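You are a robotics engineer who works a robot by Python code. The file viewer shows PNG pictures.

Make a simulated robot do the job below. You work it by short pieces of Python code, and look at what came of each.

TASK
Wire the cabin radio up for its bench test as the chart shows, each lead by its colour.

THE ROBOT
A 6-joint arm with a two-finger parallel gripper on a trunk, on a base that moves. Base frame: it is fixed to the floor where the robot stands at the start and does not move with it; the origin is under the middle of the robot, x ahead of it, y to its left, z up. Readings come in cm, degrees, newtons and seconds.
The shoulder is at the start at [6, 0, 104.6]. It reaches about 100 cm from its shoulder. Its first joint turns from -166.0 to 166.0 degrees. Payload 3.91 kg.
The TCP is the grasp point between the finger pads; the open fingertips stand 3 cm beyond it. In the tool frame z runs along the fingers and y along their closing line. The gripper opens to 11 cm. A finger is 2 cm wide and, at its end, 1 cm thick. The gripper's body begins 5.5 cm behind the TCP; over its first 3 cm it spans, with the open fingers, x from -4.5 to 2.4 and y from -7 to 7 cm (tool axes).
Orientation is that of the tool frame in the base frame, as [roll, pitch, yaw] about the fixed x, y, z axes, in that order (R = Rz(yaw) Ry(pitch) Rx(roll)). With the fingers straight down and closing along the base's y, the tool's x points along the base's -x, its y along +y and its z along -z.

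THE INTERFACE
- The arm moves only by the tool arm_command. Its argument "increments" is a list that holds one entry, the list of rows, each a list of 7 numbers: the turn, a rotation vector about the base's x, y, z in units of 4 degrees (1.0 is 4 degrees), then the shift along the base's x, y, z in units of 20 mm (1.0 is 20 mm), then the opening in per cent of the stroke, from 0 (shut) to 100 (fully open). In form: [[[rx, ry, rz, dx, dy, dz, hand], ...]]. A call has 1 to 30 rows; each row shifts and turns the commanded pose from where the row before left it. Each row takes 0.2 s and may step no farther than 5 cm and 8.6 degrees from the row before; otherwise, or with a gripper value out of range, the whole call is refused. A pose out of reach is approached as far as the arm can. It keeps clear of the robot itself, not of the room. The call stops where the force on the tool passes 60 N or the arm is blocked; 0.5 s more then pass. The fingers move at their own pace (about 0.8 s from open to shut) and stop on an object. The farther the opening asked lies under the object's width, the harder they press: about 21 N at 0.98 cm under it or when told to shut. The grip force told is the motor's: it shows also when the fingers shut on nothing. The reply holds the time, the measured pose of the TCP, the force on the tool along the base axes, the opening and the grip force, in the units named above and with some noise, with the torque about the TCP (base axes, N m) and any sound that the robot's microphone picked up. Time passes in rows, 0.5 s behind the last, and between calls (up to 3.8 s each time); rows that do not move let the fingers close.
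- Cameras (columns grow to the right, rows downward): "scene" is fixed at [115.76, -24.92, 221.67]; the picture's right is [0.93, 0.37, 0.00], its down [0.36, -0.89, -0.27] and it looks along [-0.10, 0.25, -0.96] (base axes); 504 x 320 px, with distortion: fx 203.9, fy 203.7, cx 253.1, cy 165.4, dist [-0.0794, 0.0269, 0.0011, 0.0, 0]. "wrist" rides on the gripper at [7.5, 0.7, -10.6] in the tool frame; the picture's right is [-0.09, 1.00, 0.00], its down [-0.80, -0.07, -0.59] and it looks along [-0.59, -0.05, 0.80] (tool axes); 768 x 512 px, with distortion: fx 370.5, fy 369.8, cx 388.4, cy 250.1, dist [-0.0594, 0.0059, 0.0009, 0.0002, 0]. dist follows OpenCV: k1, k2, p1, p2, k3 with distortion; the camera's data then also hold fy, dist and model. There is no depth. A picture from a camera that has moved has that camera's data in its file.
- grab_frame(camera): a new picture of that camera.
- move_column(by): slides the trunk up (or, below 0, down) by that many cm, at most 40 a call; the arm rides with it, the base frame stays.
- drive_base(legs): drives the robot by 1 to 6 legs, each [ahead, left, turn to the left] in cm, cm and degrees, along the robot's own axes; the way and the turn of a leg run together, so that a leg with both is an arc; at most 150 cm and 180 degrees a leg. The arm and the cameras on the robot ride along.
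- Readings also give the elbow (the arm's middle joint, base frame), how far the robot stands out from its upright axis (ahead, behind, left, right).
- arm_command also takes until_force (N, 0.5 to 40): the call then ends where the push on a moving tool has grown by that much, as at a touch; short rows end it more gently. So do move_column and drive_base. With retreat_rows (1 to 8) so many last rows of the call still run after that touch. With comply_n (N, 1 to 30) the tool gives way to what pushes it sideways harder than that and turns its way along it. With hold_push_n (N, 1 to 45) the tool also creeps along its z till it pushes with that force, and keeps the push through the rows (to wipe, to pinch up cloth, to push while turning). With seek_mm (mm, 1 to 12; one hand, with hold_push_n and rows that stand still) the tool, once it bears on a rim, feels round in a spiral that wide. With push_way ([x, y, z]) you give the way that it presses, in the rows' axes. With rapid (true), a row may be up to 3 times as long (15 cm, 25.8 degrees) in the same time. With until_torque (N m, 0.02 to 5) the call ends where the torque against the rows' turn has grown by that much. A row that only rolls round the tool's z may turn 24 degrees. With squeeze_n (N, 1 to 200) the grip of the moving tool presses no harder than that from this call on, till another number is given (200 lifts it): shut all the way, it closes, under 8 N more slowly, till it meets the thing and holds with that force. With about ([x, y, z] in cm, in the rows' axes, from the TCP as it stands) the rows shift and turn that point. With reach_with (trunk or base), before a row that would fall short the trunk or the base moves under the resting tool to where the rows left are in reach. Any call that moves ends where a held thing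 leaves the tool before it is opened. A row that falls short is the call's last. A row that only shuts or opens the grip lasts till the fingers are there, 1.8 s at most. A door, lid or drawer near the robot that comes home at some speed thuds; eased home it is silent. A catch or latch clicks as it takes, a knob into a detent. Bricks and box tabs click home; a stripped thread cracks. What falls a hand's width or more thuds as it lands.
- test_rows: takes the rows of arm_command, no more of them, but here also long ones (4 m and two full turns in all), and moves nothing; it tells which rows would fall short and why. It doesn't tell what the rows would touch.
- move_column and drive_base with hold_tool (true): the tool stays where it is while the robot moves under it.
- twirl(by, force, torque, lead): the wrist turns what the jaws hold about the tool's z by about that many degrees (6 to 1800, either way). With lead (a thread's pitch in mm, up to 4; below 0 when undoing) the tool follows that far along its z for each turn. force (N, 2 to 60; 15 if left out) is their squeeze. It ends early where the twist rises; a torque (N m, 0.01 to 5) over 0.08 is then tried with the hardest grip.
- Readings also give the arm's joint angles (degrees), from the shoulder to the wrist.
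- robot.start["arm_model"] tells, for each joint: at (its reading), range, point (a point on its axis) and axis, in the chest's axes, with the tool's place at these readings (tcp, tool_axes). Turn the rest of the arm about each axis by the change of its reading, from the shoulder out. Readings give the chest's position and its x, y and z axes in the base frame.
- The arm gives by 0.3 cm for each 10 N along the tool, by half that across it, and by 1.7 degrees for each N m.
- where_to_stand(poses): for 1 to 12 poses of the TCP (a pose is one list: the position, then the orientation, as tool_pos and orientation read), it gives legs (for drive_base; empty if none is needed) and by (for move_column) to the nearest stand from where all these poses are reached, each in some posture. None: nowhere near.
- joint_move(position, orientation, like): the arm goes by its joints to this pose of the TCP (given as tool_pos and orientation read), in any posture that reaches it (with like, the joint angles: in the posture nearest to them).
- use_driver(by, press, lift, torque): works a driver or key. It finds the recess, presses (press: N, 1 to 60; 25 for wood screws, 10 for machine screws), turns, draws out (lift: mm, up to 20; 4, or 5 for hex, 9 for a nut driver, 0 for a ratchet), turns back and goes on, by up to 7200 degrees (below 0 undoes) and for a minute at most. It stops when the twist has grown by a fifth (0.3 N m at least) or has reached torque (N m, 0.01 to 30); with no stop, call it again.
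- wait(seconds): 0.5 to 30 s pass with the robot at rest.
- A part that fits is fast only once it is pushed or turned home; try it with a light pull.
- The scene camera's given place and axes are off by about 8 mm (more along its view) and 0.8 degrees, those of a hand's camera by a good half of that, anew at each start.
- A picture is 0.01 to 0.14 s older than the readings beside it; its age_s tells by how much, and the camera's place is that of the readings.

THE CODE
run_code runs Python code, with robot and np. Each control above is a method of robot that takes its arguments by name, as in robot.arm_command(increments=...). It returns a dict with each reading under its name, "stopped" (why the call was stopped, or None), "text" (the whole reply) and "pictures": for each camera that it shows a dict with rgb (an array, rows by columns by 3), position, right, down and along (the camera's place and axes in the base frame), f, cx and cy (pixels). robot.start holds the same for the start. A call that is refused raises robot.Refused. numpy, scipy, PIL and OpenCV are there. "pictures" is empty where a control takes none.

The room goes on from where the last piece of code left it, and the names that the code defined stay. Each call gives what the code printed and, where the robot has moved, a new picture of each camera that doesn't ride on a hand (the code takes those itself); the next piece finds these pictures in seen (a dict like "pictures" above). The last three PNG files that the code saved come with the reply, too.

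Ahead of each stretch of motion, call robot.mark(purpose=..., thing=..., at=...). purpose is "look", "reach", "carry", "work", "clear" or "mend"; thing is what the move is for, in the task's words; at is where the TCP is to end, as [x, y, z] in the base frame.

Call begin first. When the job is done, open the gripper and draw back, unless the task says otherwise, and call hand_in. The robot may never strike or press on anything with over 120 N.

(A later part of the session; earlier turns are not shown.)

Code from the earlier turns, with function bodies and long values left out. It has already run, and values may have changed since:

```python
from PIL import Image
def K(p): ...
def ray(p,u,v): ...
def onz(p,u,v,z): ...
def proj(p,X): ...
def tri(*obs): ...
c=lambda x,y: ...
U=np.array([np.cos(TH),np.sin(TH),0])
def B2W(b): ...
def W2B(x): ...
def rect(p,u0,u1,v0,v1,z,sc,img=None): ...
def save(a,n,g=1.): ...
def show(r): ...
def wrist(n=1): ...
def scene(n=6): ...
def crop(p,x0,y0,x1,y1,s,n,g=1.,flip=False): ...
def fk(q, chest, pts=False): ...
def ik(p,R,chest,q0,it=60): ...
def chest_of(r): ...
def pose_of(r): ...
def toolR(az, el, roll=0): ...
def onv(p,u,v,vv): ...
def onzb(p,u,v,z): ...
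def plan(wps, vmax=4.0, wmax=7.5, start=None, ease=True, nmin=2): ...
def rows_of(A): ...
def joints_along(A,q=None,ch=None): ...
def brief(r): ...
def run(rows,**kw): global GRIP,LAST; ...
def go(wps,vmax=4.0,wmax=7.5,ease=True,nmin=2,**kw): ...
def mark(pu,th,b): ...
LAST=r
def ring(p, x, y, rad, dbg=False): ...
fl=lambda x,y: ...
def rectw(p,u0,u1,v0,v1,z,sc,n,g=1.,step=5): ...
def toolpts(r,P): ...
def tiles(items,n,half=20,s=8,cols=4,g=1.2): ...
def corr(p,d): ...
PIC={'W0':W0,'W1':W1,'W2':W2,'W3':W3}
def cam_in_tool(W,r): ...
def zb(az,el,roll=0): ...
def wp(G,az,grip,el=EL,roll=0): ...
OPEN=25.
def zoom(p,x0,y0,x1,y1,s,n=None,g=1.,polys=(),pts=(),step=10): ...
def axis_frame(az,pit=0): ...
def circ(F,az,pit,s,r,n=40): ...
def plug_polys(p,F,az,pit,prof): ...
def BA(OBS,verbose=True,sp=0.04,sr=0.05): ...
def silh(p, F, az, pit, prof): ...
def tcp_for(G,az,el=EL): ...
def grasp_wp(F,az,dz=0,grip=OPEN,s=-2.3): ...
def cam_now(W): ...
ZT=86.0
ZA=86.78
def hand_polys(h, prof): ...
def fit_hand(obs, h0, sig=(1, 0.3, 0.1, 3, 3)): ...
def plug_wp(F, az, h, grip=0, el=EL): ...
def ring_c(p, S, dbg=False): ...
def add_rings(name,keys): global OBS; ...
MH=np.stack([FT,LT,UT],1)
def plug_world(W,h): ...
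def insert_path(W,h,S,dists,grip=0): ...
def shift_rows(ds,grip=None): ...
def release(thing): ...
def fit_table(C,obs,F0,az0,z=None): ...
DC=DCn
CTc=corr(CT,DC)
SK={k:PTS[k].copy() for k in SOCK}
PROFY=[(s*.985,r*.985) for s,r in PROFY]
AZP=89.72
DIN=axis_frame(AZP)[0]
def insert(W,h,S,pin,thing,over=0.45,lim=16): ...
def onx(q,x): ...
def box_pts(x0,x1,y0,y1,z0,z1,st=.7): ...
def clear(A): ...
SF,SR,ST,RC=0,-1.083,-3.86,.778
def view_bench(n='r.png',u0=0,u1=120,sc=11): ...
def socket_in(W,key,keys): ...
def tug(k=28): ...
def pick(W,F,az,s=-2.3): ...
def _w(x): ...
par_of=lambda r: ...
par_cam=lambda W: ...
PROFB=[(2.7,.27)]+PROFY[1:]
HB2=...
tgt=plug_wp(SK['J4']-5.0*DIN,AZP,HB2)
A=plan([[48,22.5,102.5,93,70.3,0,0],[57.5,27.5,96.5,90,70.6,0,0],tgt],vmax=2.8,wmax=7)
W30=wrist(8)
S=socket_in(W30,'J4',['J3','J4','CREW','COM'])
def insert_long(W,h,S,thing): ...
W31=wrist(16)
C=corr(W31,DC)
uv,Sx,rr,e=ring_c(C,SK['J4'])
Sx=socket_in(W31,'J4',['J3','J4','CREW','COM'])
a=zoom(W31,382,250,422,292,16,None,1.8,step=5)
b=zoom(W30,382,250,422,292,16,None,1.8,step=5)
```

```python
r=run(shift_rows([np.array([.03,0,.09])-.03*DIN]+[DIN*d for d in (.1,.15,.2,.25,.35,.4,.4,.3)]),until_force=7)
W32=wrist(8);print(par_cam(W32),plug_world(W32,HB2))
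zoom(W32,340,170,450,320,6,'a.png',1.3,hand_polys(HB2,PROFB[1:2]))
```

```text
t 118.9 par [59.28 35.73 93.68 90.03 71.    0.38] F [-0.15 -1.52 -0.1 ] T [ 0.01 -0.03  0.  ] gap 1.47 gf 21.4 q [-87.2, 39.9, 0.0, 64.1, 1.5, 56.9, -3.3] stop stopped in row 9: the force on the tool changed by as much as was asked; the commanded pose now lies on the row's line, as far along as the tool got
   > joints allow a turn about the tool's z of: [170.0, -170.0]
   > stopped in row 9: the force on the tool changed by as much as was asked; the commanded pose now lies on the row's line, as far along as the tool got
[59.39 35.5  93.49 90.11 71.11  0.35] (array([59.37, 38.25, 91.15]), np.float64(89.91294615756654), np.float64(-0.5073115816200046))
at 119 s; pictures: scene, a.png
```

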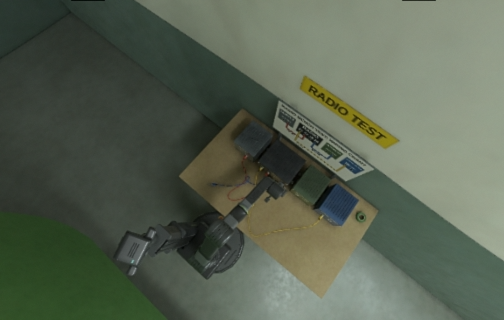

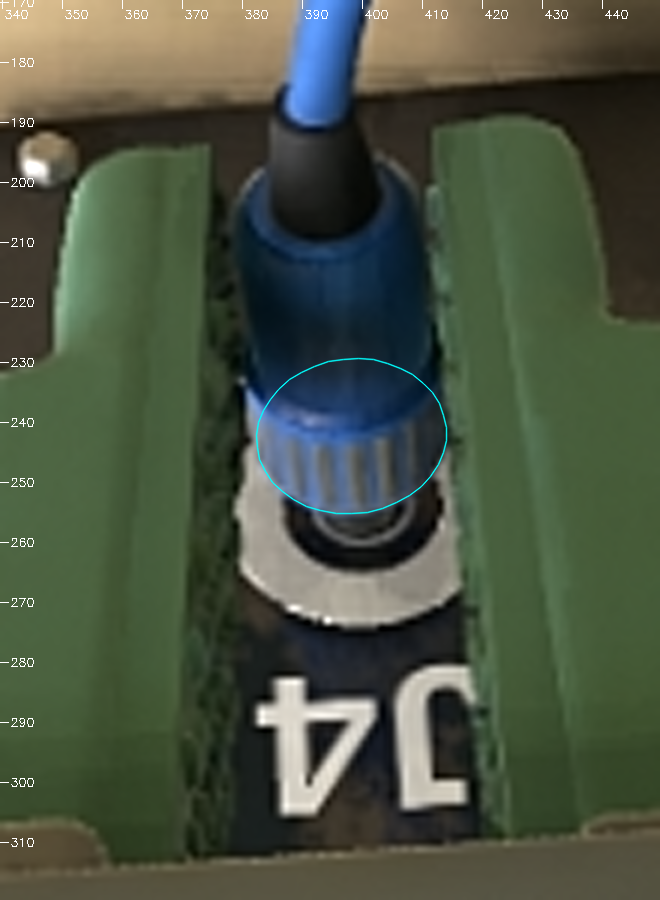

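```python
r=run(shift_rows([DIN*d for d in (.2,.2,.2,.2,.15,.15,.12,.1,.1,.1,.1)]),until_force=22)
W33=wrist(8);print(par_cam(W33),plug_world(W33,HB2))
zoom(W33,340,170,450,320,6,'a.png',1.3,hand_polys(HB2,PROFB[1:2]))
```

```text
t 121.3 par [59.38 36.92 93.68 90.03 71.    0.38] F [ -1.18 -15.8    1.8 ] T [-0.28  0.04  0.04] gap 1.47 gf 20.9 q [-87.3, 41.6, 0.0, 61.4, 1.5, 58.0, -3.3] stop None
   > joints allow a turn about the tool's z of: [170.0, -170.0]
   > heard: snap
[59.27 36.64 93.6  90.16 70.98  0.35] (array([59.25, 39.39, 91.27]), np.float64(89.95878245721192), np.float64(-0.37953904584473425))
at 121 s; pictures: scene, a.png
```

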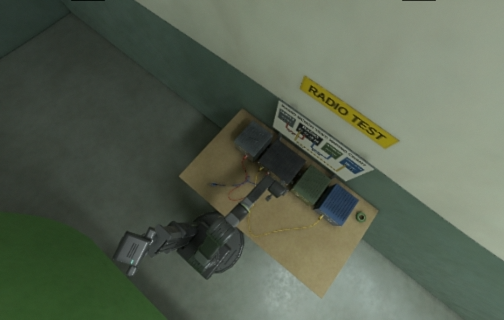

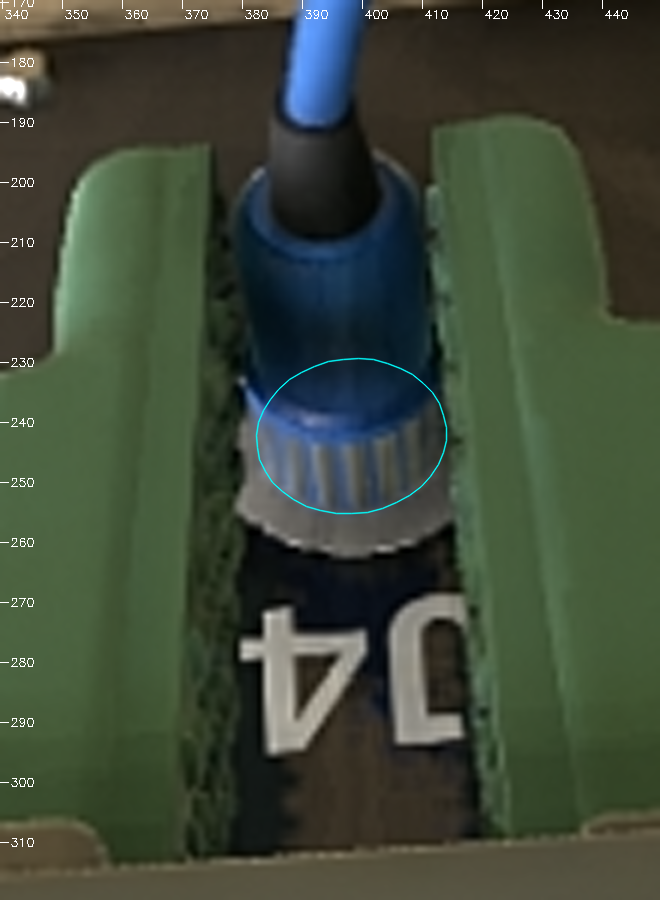

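```python
f=tug(28);Wt=wrist(8);zoom(Wt,360,225,435,300,6,'b.png',1.3)
S1=scene(16);S1['position']=S1['position']+1.9*U;rectw(S1,15,60,0,40,ZT,28,'r.png',1.7,5)
save(Wt['rgb'][::-1,::-1],'w.png')
```

```text
t 122.2 par [59.22 36.71 93.58 90.   70.2   0.28] F [-1.1  2.8  2. ] T [ 0.06  0.01 -0.05] gap 1.47 gf 20.9 q [-87.3, 40.9, 0.0, 62.6, 1.4, 56.5, -3.1] stop None
   > mean force: [0.12, 3.07, 1.67]
   > joints allow a turn about the tool's z of: [170.0, -170.0]
at 122 s; pictures: scene, b.png, r.png, w.png
```

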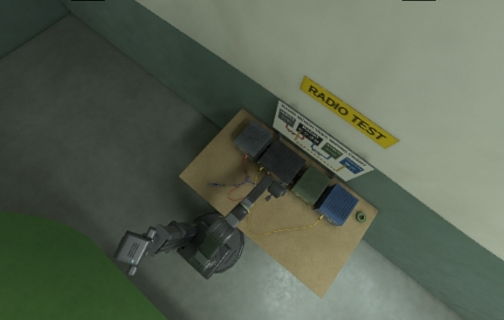

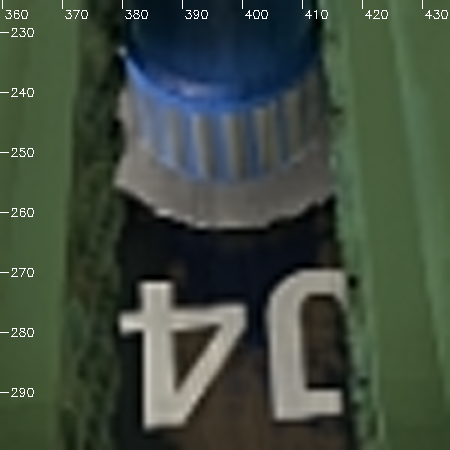

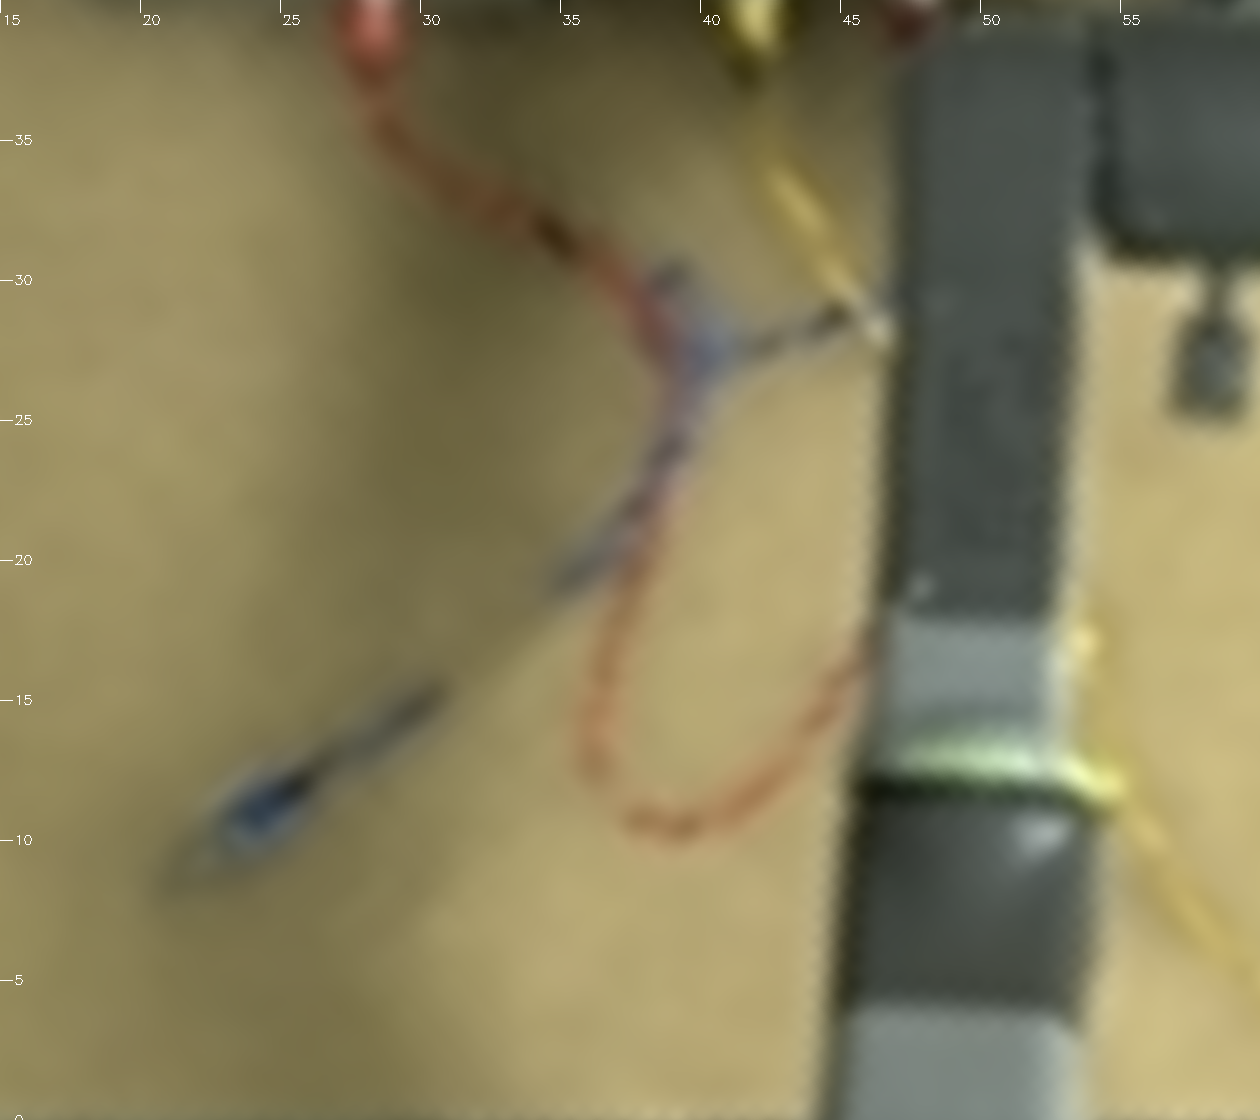

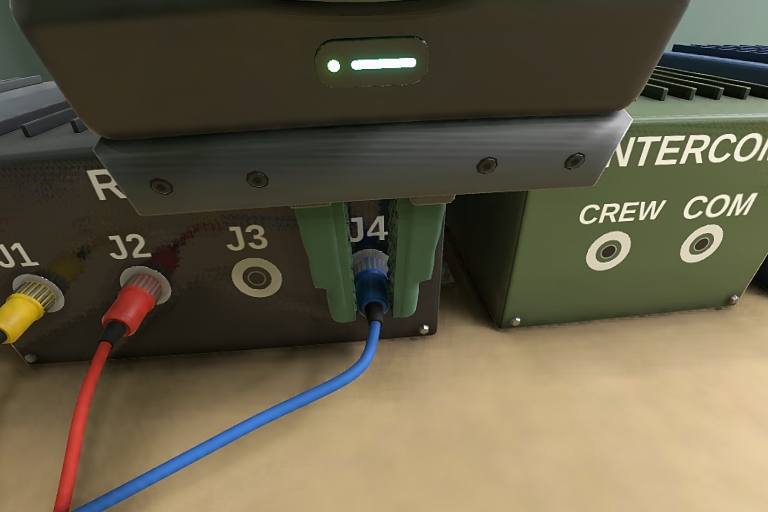

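```python
release('blue lead at RADIO J4')
Fb1=np.array([23.6,10.9,ZA]);pre=grasp_wp(Fb1,212,4.5)
c0=par_of(LAST)
A=plan([[c0[0],c0[1]-1.3,c0[2]+3.6,91,70,0,OPEN],[54,30,100.5,102,70,0,OPEN],[42,22,101,140,70,0,OPEN]],vmax=4.0,wmax=8.0);print(len(A),clear(A).min())
mark('reach','blue lead, second plug',grasp_wp(Fb1,212))
run(rows_of(A))
W34=wrist(10);C=corr(W34,DC)
save(W34['rgb'][::-1,::-1],'w.png')
rectw(C,28,52,16,40,ZT+1.5,42,'a.png',1.2,2)
```

```text
t 123.2 par [59.38 36.63 93.56 89.97 70.3   0.19] F [-1.1   0.81 -0.3 ] T [-0.04 -0.02  0.  ] gap 2.75 gf 0.0 q [-87.3, 40.9, 0.0, 62.8, 1.4, 56.4, -3.2] stop None
   > joints allow a turn about the tool's z of: [170.0, -170.0]
11 1.1147270140875563
t 125.6 par [ 41.87  22.02 101.   140.    70.3    0.  ] F [-0.28  0.54 -0.6 ] T [-0.01  0.01  0.02] gap 2.75 gf 0.0 q [-101.6, 21.2, 0.0, 77.9, 13.3, 65.6, -42.3] stop None
   > joints allow a turn about the tool's z of: [210.0, -130.0]
at 126 s; pictures: scene, w.png, a.png
```

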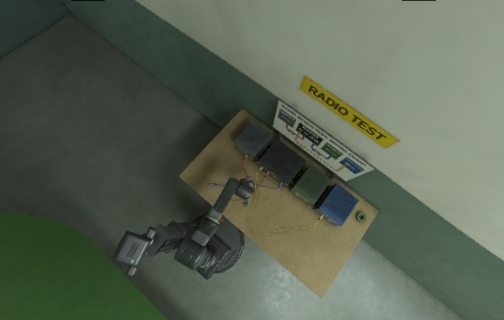

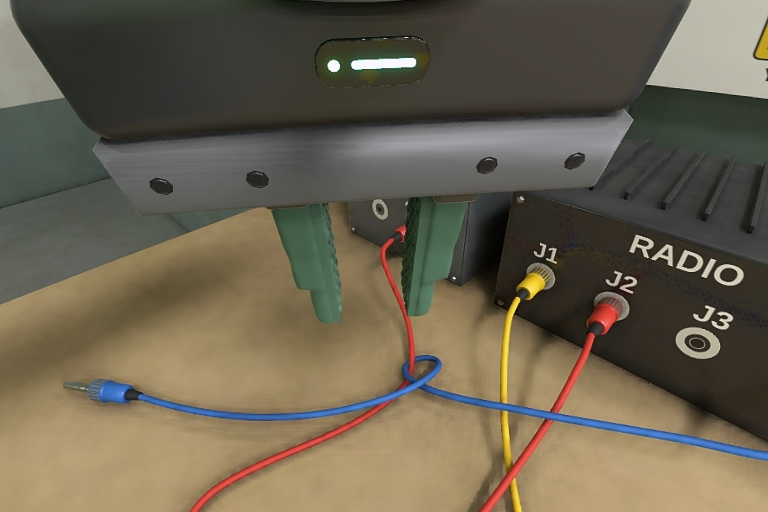

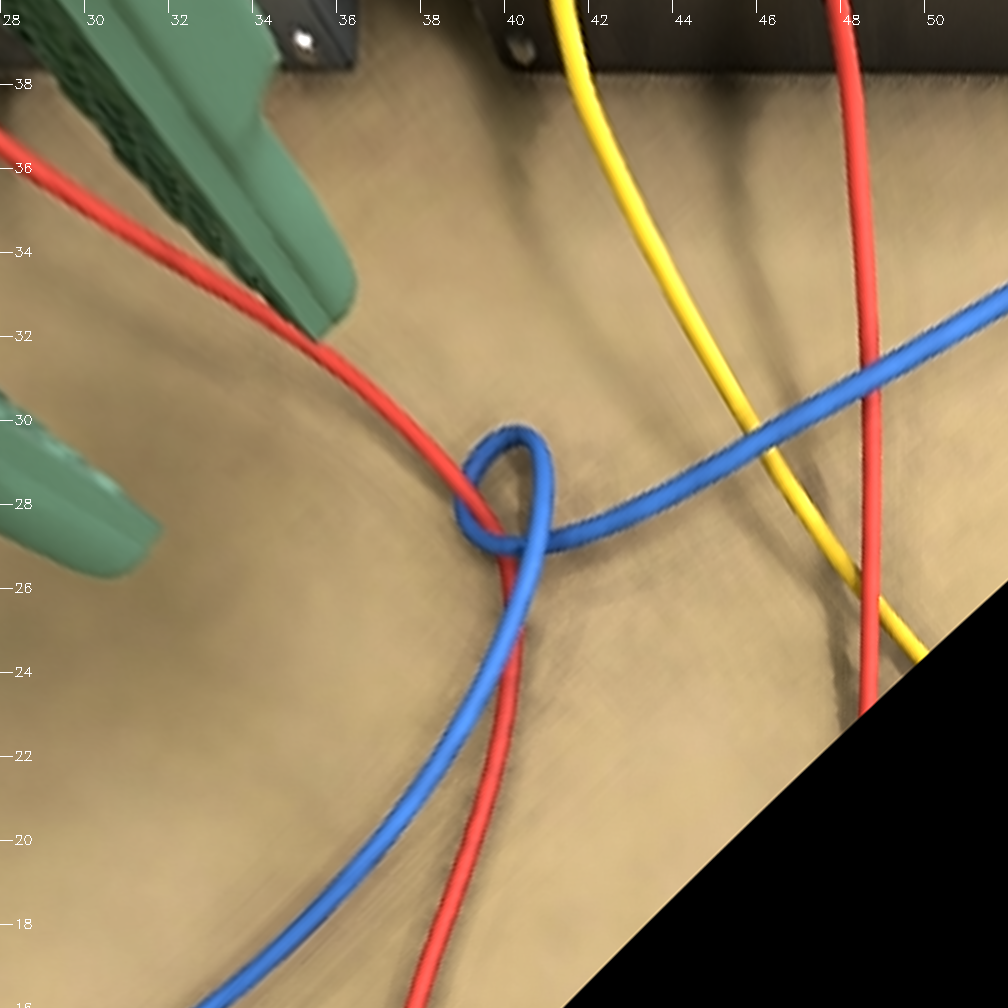

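```python
pt=onzb(C,*fl(64,384.5),ZA);tl=onzb(C,*fl(138,397),ZA);azb1=np.degrees(np.arctan2(*(pt-tl)[1::-1]))%360;print(pt,tl,azb1,np.linalg.norm(pt-tl))
Fb1=tl+3.86*axis_frame(azb1)[0]
pre=grasp_wp(Fb1,azb1,4.3)
A=plan([[32,15.5,98.5,185,70,0,OPEN],pre],vmax=4.0,wmax=8.0);print(len(A))
run(rows_of(A))
W35=wrist(8);print(par_cam(W35),np.array(pre));C=corr(W35,DC)
zoom(C,330,100,450,225,8,'a.png',1.1,plug_polys(C,Fb1,azb1,0,PROFB))
```

```text
[21.26  8.28 86.78] [26.7  12.28 86.78] 216.31834347514712 6.755652550483163
13
t 128.4 par [ 26.14  11.89  93.3  216.11  69.9    0.56] F [ 0.37 -0.51 -0.4 ] T [0. 0. 0.] gap 2.75 gf 0.1 q [-119.8, 28.0, 0.0, 80.5, 20.6, 75.1, -102.1] stop None
   > joints allow a turn about the tool's z of: [270.0, -70.0]
[ 26.21  11.85  93.2  216.06  69.99   0.39] [ 26.16  11.88  93.5  216.32  70.     0.    25.  ]
at 128 s; pictures: scene, a.png
```

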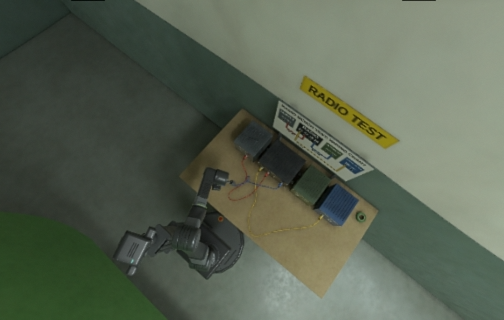

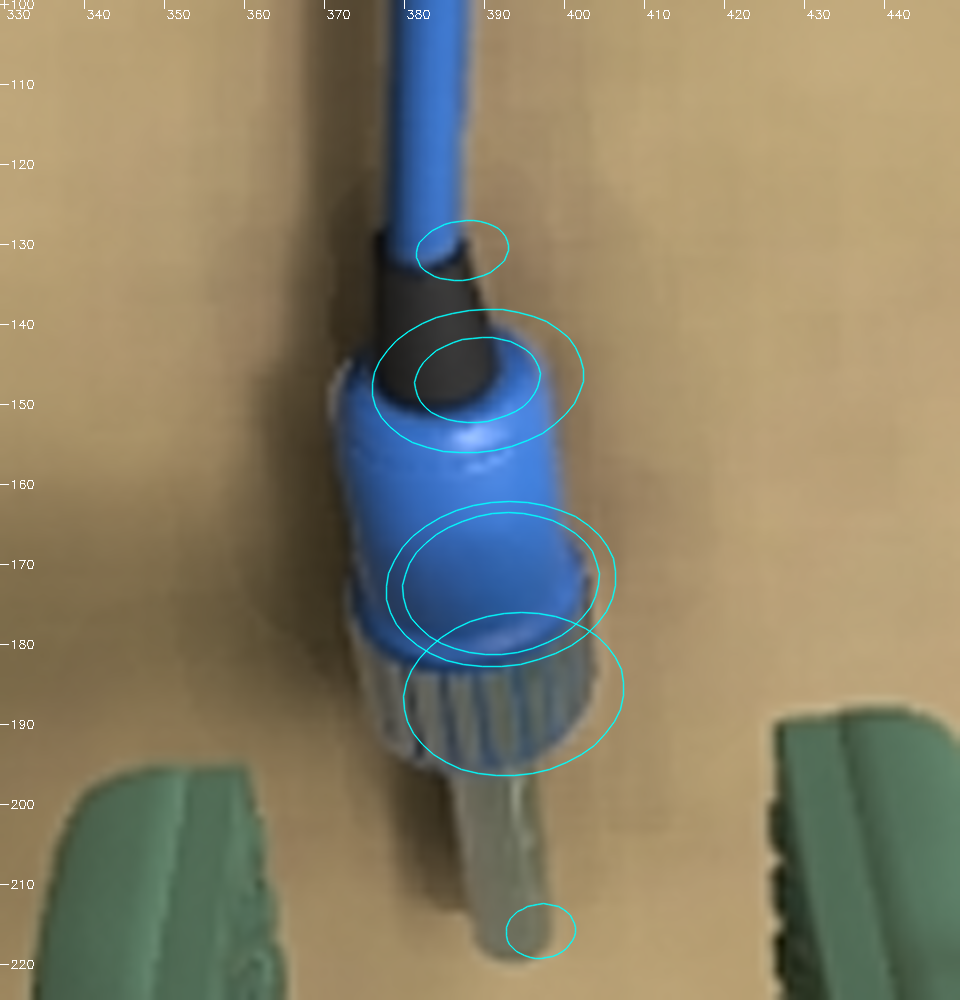

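```python
PROFB=[(2.8,.28)]+PROFY[1:]
Fb1,azb1=fit_table(C,[(SF,RC,[(389,196.3),(378,192),(401,190.5)]),(SR,RC,[(387,183.3),(373,174),(403,171)]),(ST,0,[(382.2,129.7)]),(2.8,0,[(393.3,216.3)])],Fb1,azb1)
pick(W35,Fb1,azb1,s=-2.1)
W36=wrist(8);print(par_cam(W36))
zoom(W36,340,160,450,290,9,'a.png',1.5,hand_polys(HB2,PROFB))
```

```text
table fit [ 23.51  10.22 216.31] cost 4.3
t 131.5 par [ 25.89  11.9   89.28 216.53  69.8   -0.19] F [-0.17 -0.47  1.  ] T [-0.    0.01  0.  ] gap 1.46 gf 21.2 q [-120.0, 30.8, 0.0, 83.2, 21.4, 69.5, -104.7] stop None
   > joints allow a turn about the tool's z of: [270.0, -60.0]
[ 25.93  12.04  89.32 216.48  70.05  -0.13]
at 132 s; pictures: scene, a.png
```

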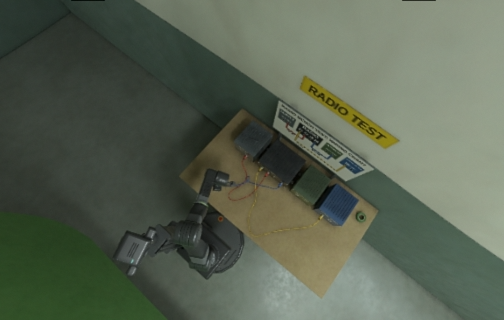

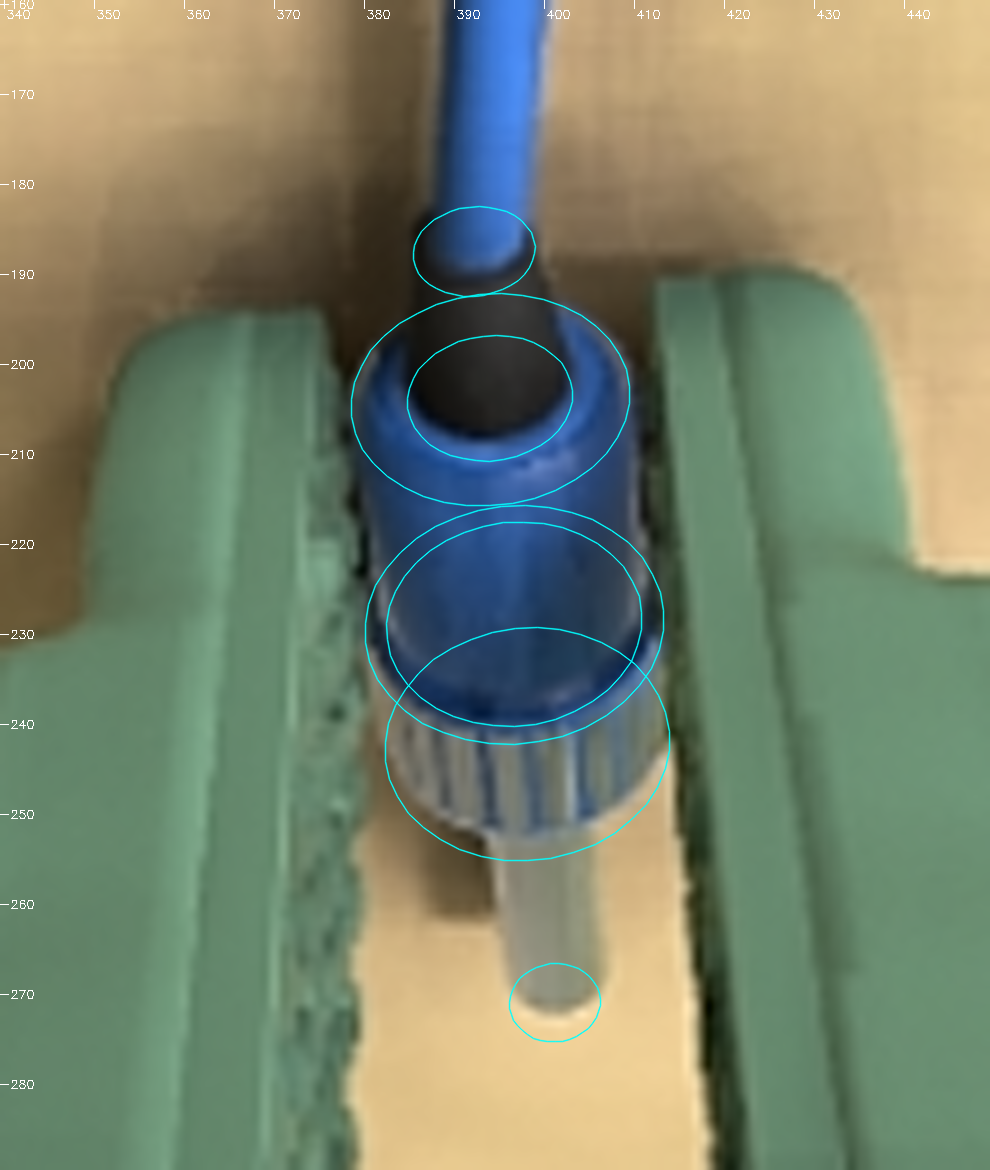

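```python
def tool_of(W,b):
    p,R=cam_now(W);return MH.T@R.T@(B2W(b)-p)
print('B2: socket at touch, in hand axes',tool_of(W31,Sx))
S33=socket_in(W33,'J3',['J3','CREW','COM'])+(SK['J4']-SK['J3']);print('B2 collar seated',tool_of(W33,S33),HB2)
HB1=fit_hand([(SF,RC,[(397.5,253),(388,250),(408,249.3)]),(SR,RC,[(396,240.5),(381,230.7),(412.3,229.7)]),(ST,0,[(392,185.3)]),(2.8,0,[(401.1,268)])],np.array([2.9,0,-2.45,0,0]),(.2,.3,.06,1.5,1))
tgt=plug_wp(SK['COM']-4.6*DIN,AZP,HB1)
A=plan([[27,12.3,95,210,70,0,0],[35,13,102,155,70,0,0],[45,13,103,105,70,0,0],[60,14,100.5,92,70,0,0]],vmax=2.8,wmax=7.5);print(len(A))
rows=rows_of(A);t=robot.test_rows(increments=[rows])['text'];print(t)
if 'every row' in t:
    mark('carry','blue lead to INTERCOM COM',tgt)
    run(rows)
    W37=wrist(8);save(W37['rgb'][::-1,::-1],'w.png')
    view_bench(u1=100,sc=13)
```

```text
B2: socket at touch, in hand axes [ 5.66 -0.01 -2.27]
scale 1.0114 [53.65 39.68 91.03] [53.71 39.51 91.16]
B2 collar seated [ 2.88  0.03 -2.39] [ 2.79  0.   -2.29 -0.2   0.6 ]
hand [ 2.81  0.   -2.45 -0.1   0.04] cost 1.5
25
every row is in reach
t 137.5 par [ 59.95  13.98 100.59  92.03  69.8   -0.19] F [-0.88  0.46  0.1 ] T [ 0.03  0.01 -0.01] gap 1.46 gf 20.7 q [-84.4, 9.8, 0.0, 94.4, 2.9, 55.8, -8.7] stop None
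   > joints allow a turn about the tool's z of: [180.0, -160.0]
at 137 s; pictures: scene, w.png, r.png
```

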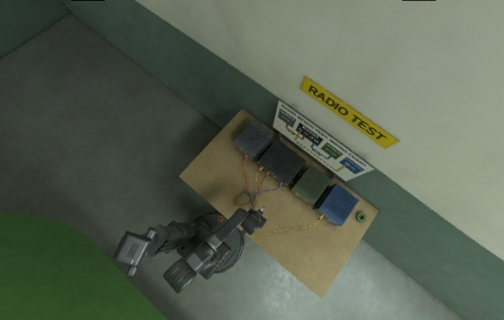

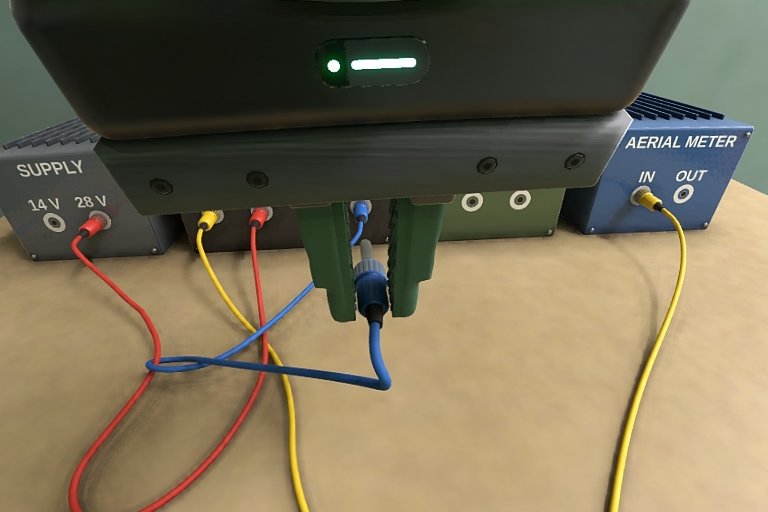

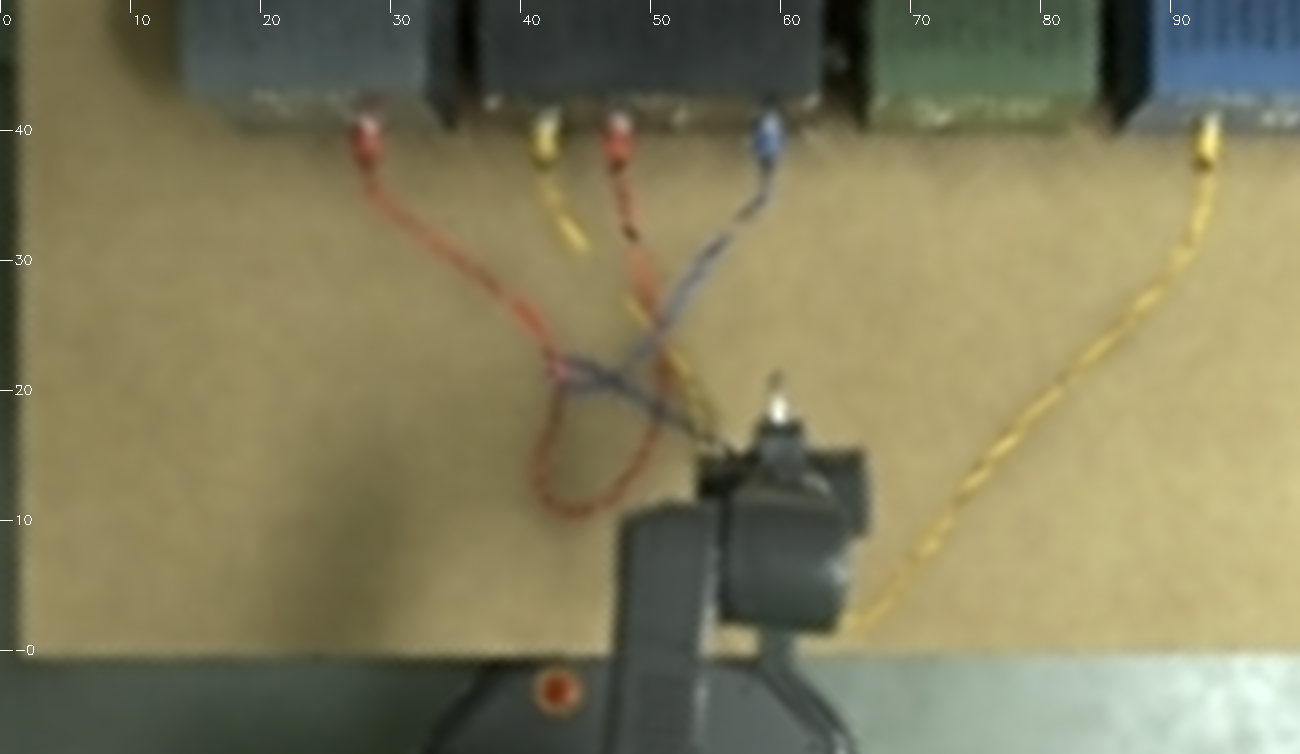

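```python
HB1[3:]=[-.1,.1]
tgt=plug_wp(SK['COM']-[.2,0,0]-4.6*DIN,AZP,HB1)
A=plan([[72,17,97.5,90,70,0,0],[77.3,25,94.8,89.8,70,0,0],tgt],vmax=2.3,wmax=7);print(len(A),clear(A).min())
run(rows_of(A))
W38=wrist(10);print(par_cam(W38),np.array(tgt))
save(W38['rgb'][::-1,::-1],'w.png')
zoom(W38,340,170,450,320,8,'a.png',1.3,hand_polys(HB1,PROFB))
print(plug_world(W38,HB1))
view_bench(u1=100,sc=13)
```

```text
17 5.346062852780741
t 141.3 par [77.16 32.37 93.42 90.   70.1   0.  ] F [-0.04 -0.54  0.5 ] T [0.02 0.01 0.  ] gap 1.46 gf 21.0 q [-69.5, 42.5, 0.0, 58.9, 7.7, 60.0, -23.2] stop None
   > joints allow a turn about the tool's z of: [190.0, -150.0]
[77.28 32.25 93.4  89.94 70.29 -0.12] [77.16 32.15 93.53 89.82 70.1   0.    0.  ]
(array([77.29, 35.05, 90.94]), np.float64(89.84402275371029), np.float64(-0.19363402106159538))
at 141 s; pictures: scene, w.png, a.png, r.png
```

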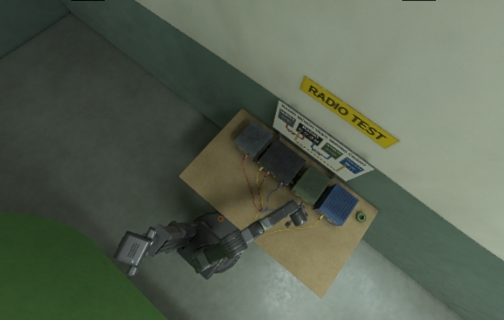

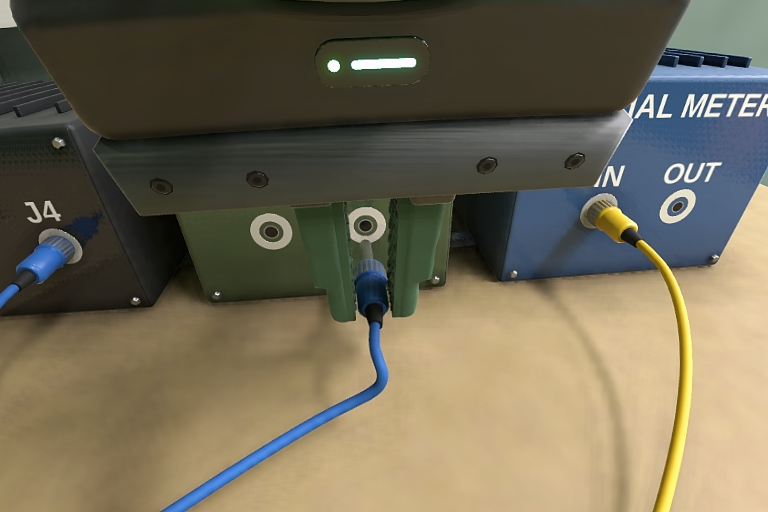

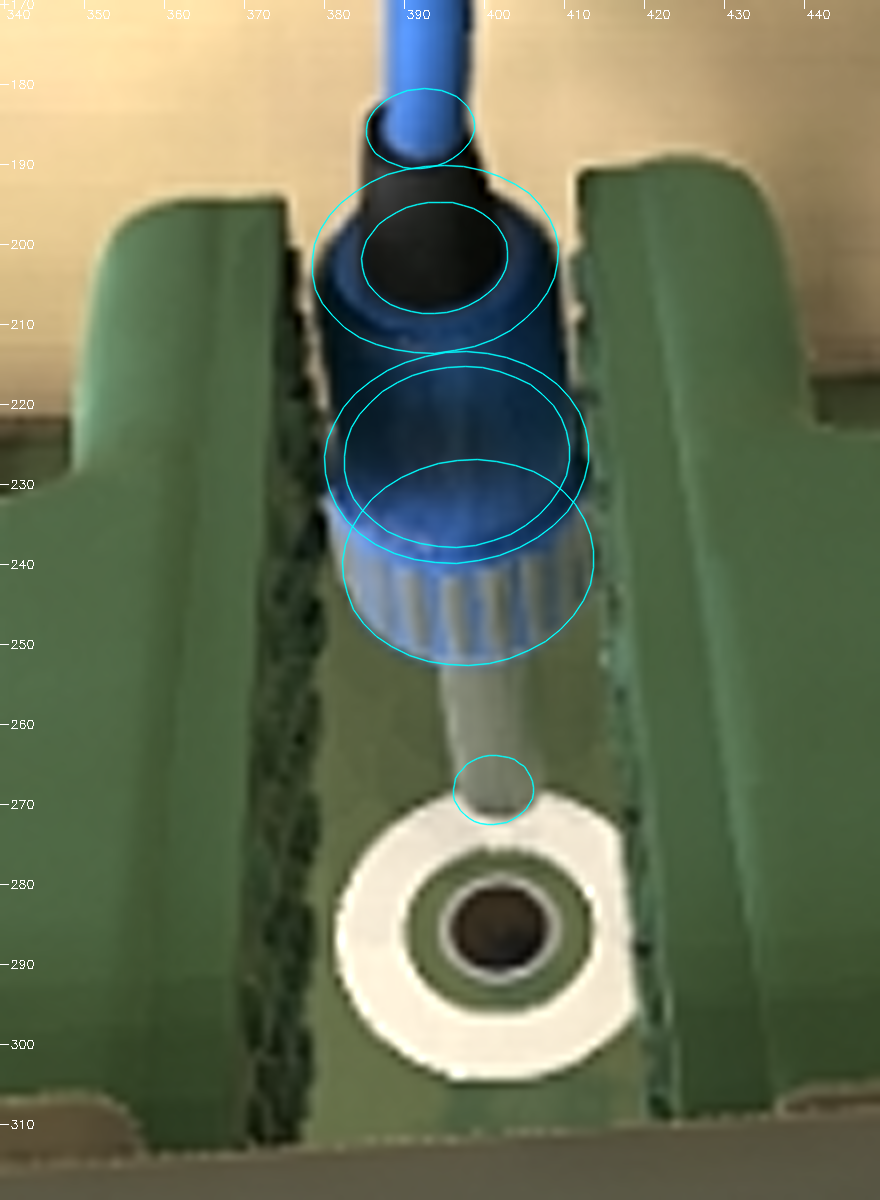

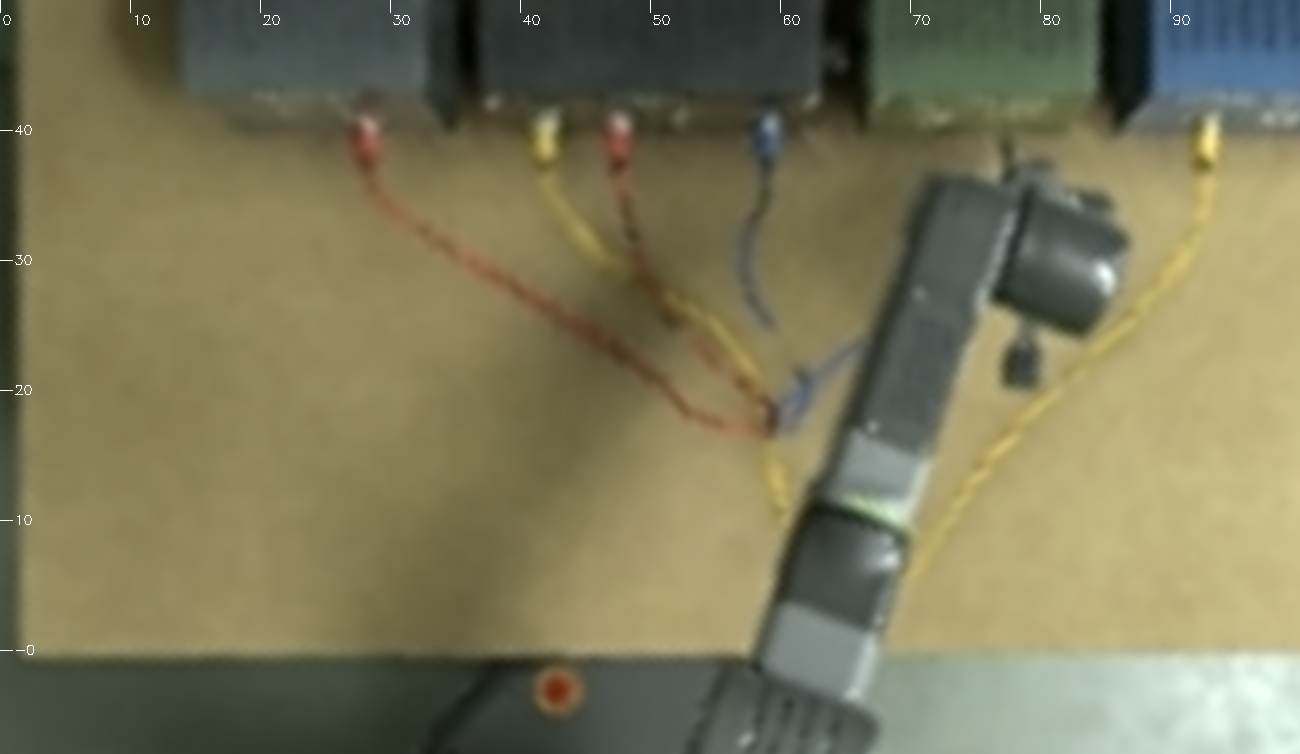

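```python
HB1=fit_hand([(SF,RC,[(397.5,253),(388,250),(408,249.3)]),(SR,RC,[(396,240.5),(381,230.7),(412.3,229.7)]),(ST,0,[(392,185.3)]),(2.8,0,[(401.3,267.4)])],np.array([2.92,0,-2.52,0,0]),(.1,.3,.03,1.5,1))
S=socket_in(W38,'COM',['CREW','COM','OUT'])
print(plug_world(W38,HB1))
def insert_long(W,h,S,thing,lim=7):
    F,az,pit=plug_world(W,h);S=np.array(S,float)
    dirp=axis_frame(az,pit)[0]
    off=(dirp*2.8-DIN*(dirp@DIN)*2.8)
    ds=[3.9,3.4,3.1,2.9,2.75,2.6,2.4,2.1,1.75,1.4]
    P=np.array([F]+[S-d*DIN-off*np.clip(d/2.8,0,1) for d in ds])
    mark('work',thing,plug_wp(S,AZP,h))
    return run(shift_rows(np.diff(P,axis=0)),until_force=lim)
r=insert_long(W38,HB1,S,'blue lead into INTERCOM COM')
W39=wrist(10);print(par_cam(W39),plug_world(W39,HB1))
zoom(W39,365,225,435,300,12,'a.png',1.5,hand_polys(HB1,PROFB[1:2]),step=5)
```

```text
hand [ 2.9   0.01 -2.51  0.   -0.01] cost 2.8
scale 1.0046 [77.36 39.56 91.12] [77.36 39.47 91.17]
(array([77.29, 35.13, 90.87]), np.float64(89.94462720429638), np.float64(-0.30498905615156957))
t 143.8 par [77.45 35.13 93.92 90.1  70.1   0.  ] F [-1.16 -3.62  0.9 ] T [0.02 0.05 0.07] gap 1.46 gf 20.9 q [-70.3, 45.9, 0.0, 52.4, 7.3, 63.1, -22.0] stop None
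   > joints allow a turn about the tool's z of: [190.0, -150.0]
[77.36 35.1  93.81 90.06 70.26 -0.08] (array([77.36, 37.99, 91.28]), np.float64(90.05694899078439), np.float64(-0.2759170492592555))
at 144 s; pictures: scene, a.png
```

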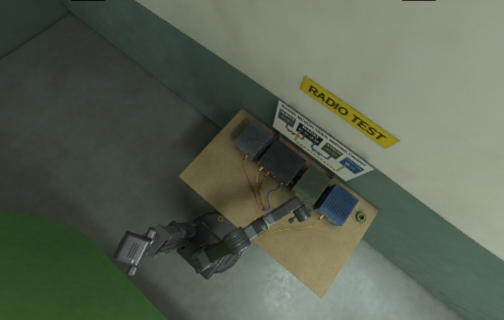

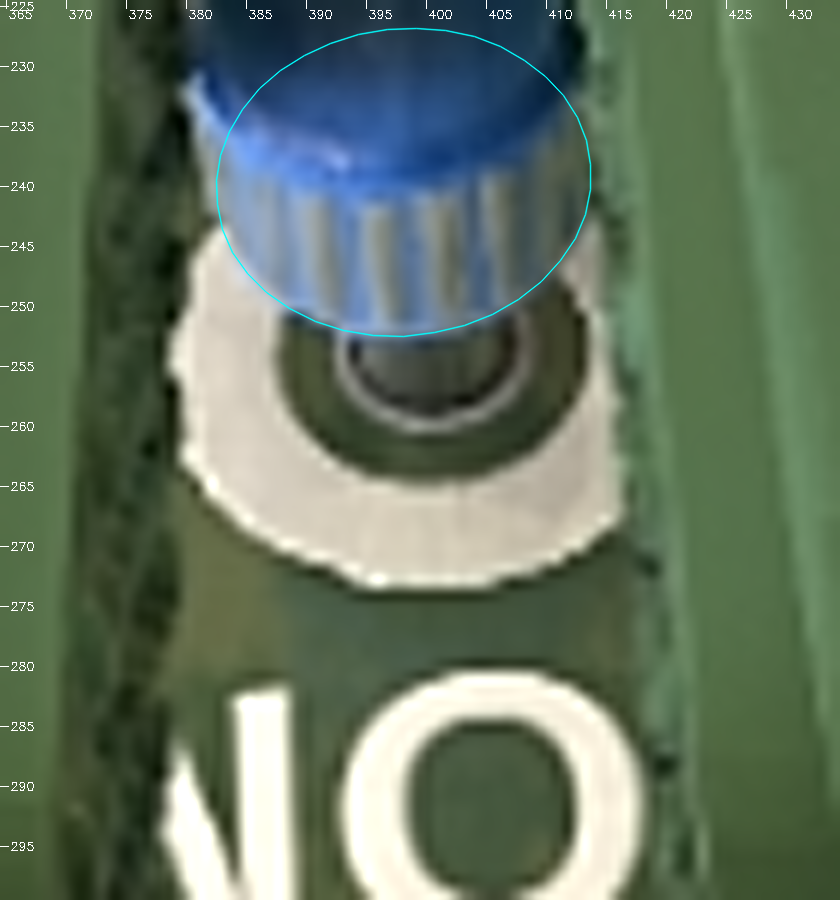

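```python
r=run(shift_rows([DIN*d for d in (.22,.22,.22,.2,.18,.16,.13,.12,.1,.1,.1)]),until_force=20)
W40=wrist(8);print(par_cam(W40),plug_world(W40,HB1))
zoom(W40,360,225,435,300,7,'a.png',1.4)
```

```text
t 146.3 par [77.25 36.46 93.8  89.96 71.1   0.47] F [ -2.26 -16.03   2.7 ] T [-0.33  0.08  0.08] gap 1.46 gf 21.0 q [-70.7, 48.2, 0.0, 48.1, 7.1, 66.0, -20.9] stop None
   > joints allow a turn about the tool's z of: [190.0, -150.0]
   > heard: snap
[77.24 36.38 93.83 89.95 71.2   0.47] (array([77.22, 39.23, 91.25]), np.float64(89.96285554408155), np.float64(-1.2140078407095787))
at 146 s; pictures: scene, a.png
```

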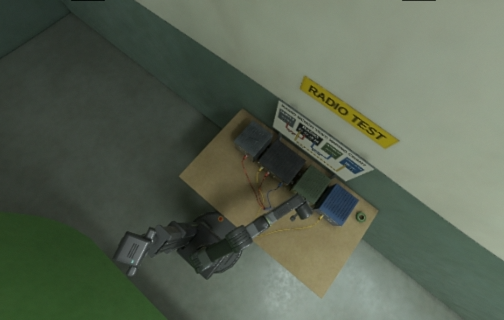

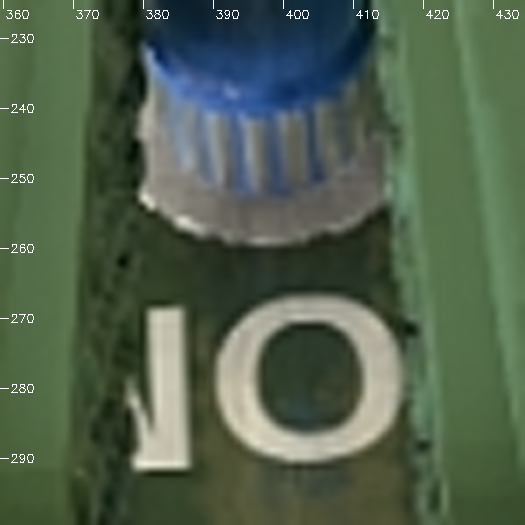

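```python
f=tug(27);Wt=wrist(8);zoom(Wt,360,225,435,300,5,'b.png',1.3)
if f>2:
    release('blue lead at INTERCOM COM')
    c0=par_of(LAST);end=[61,15,107,90,68,0,100]
    A=plan([[c0[0],c0[1]-1.3,c0[2]+3.6,90,70,0,OPEN],[73,29,103,90,70,0,50],end],vmax=3.6,wmax=7);print(len(A),clear(A).min())
    mark('clear','wired radio',end)
    run(rows_of(A))
    W41=wrist(12);save(W41['rgb'][::-1,::-1],'w.png')
    view_bench(u1=120,sc=11)
```

```text
t 147.2 par [77.33 36.5  93.73 89.8  70.1   0.28] F [ 1.08  4.54 -1.  ] T [ 0.1   0.02 -0.04] gap 1.46 gf 21.2 q [-70.6, 47.3, 0.0, 49.8, 7.4, 64.2, -21.3] stop None
   > mean force: [2.08, 4.15, 0.17]
   > joints allow a turn about the tool's z of: [190.0, -150.0]
t 148.3 par [77.29 36.39 93.81 89.8  70.2   0.28] F [ 0.88 -0.14  0.3 ] T [ 0.    0.   -0.02] gap 2.77 gf 0.1 q [-70.5, 47.3, 0.0, 49.9, 7.4, 64.2, -21.3] stop None
   > joints allow a turn about the tool's z of: [190.0, -150.0]
12 1.1954677798181805
t 150.9 par [ 60.72  14.85 107.01  89.76  68.4   -0.09] F [ 0.42  0.66 -0.2 ] T [-0.02  0.   -0.01] gap 11.0 gf 0.1 q [-83.6, 8.0, 0.0, 86.1, 2.4, 64.4, -6.8] stop None
   > joints allow a turn about the tool's z of: [180.0, -160.0]
at 151 s; pictures: scene, b.png, w.png, r.png
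```

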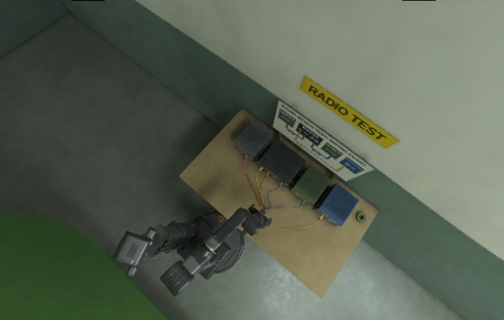

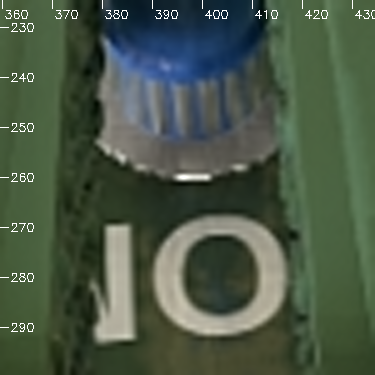

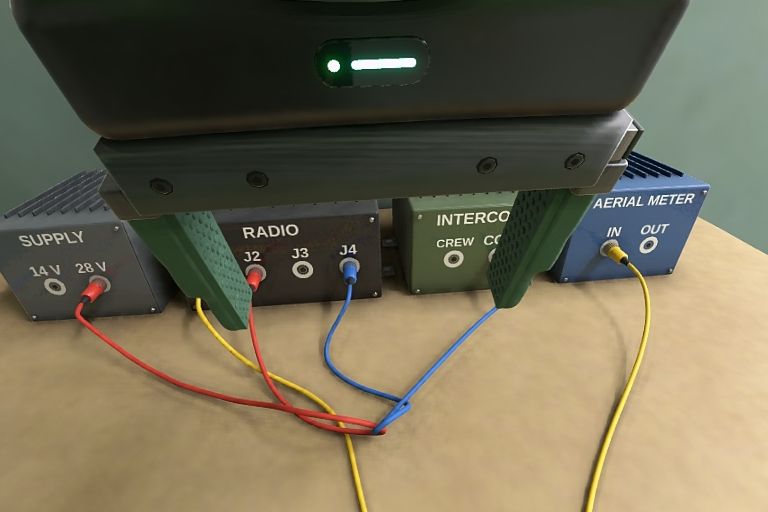

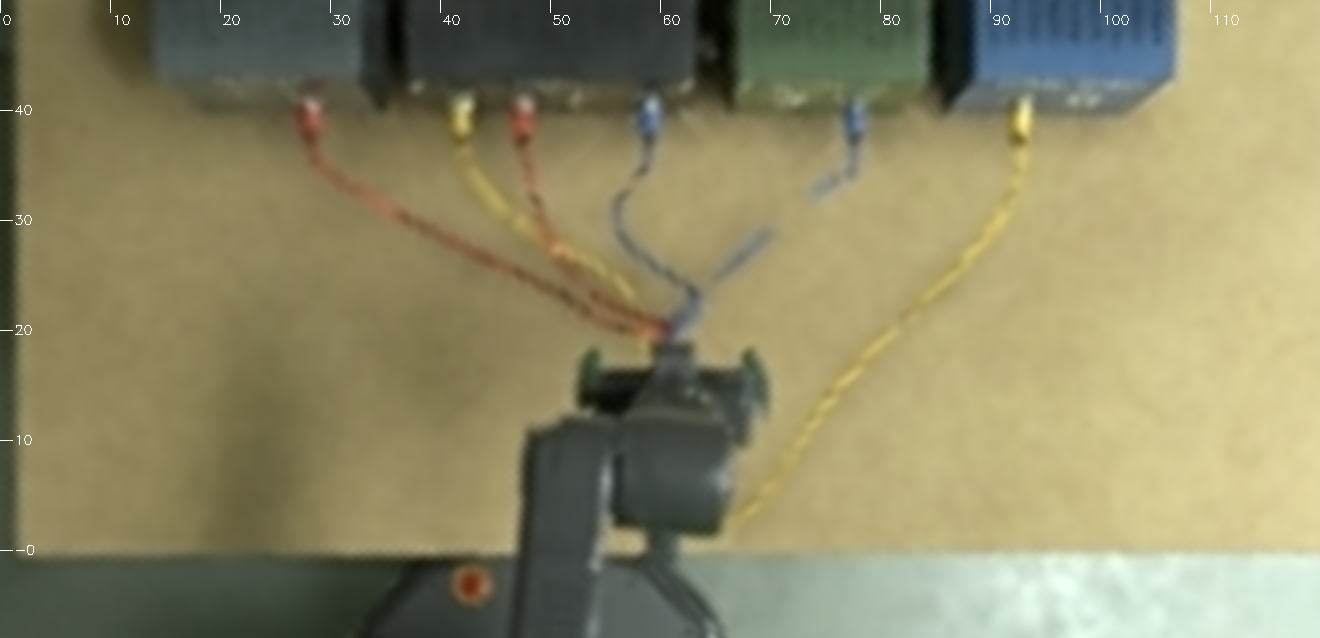

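```python
r=robot.wait(seconds=3);LAST=r;brief(r)
W42=wrist(14);C=corr(W42,DC)
M={k:ring_c(C,SK[k])[1]-SK[k] for k in ['14V','J3','CREW','OUT']};print(M)
us=[SK[k][0] for k in M];T=[]
for k in ['28V','J2','J4','IN']:
    Sk=SK[k]+np.array([np.interp(SK[k][0],us,[m[i] for m in M.values()]) for i in range(3)])
    x,y=proj(C,B2W(Sk-1.7*DIN))[0].round().astype(int)
    T.append(zoom(C,x-28,y-28,x+28,y+28,9,None,1.3,plug_polys(C,Sk,AZP,0,[(0,1.21),(0,RC),(ST,.27)]))[::-1,::-1])
Image.fromarray(np.vstack([np.hstack(T[:2]),np.hstack(T[2:])])).save('a.png')
S2=scene(16);S2['position']=S2['position']+1.9*U
rectw(S2,20,100,28,46,91.1,17,'r.png',1.6,10)
crop(W42,300,50,520,200,6,'b.png',1.1,flip=True)
```

```text
t 153.9 par [ 60.76  14.87 107.01  89.9   68.4    0.  ] F [-0.47  0.17 -0.2 ] T [ 0.01 -0.02  0.04] gap 11.0 gf 0.0 q [-83.5, 8.1, 0.0, 86.0, 2.5, 64.5, -7.0] stop None
   > mean force: [0.08, 0.12, 0.0]
{'14V': array([-0.09,  0.  , -0.05]), 'J3': array([-0.03,  0.  , -0.05]), 'CREW': array([-0.03,  0.  , -0.04]), 'OUT': array([-0.05,  0.  , -0.02])}
at 154 s; pictures: scene, a.png, r.png, b.png
```

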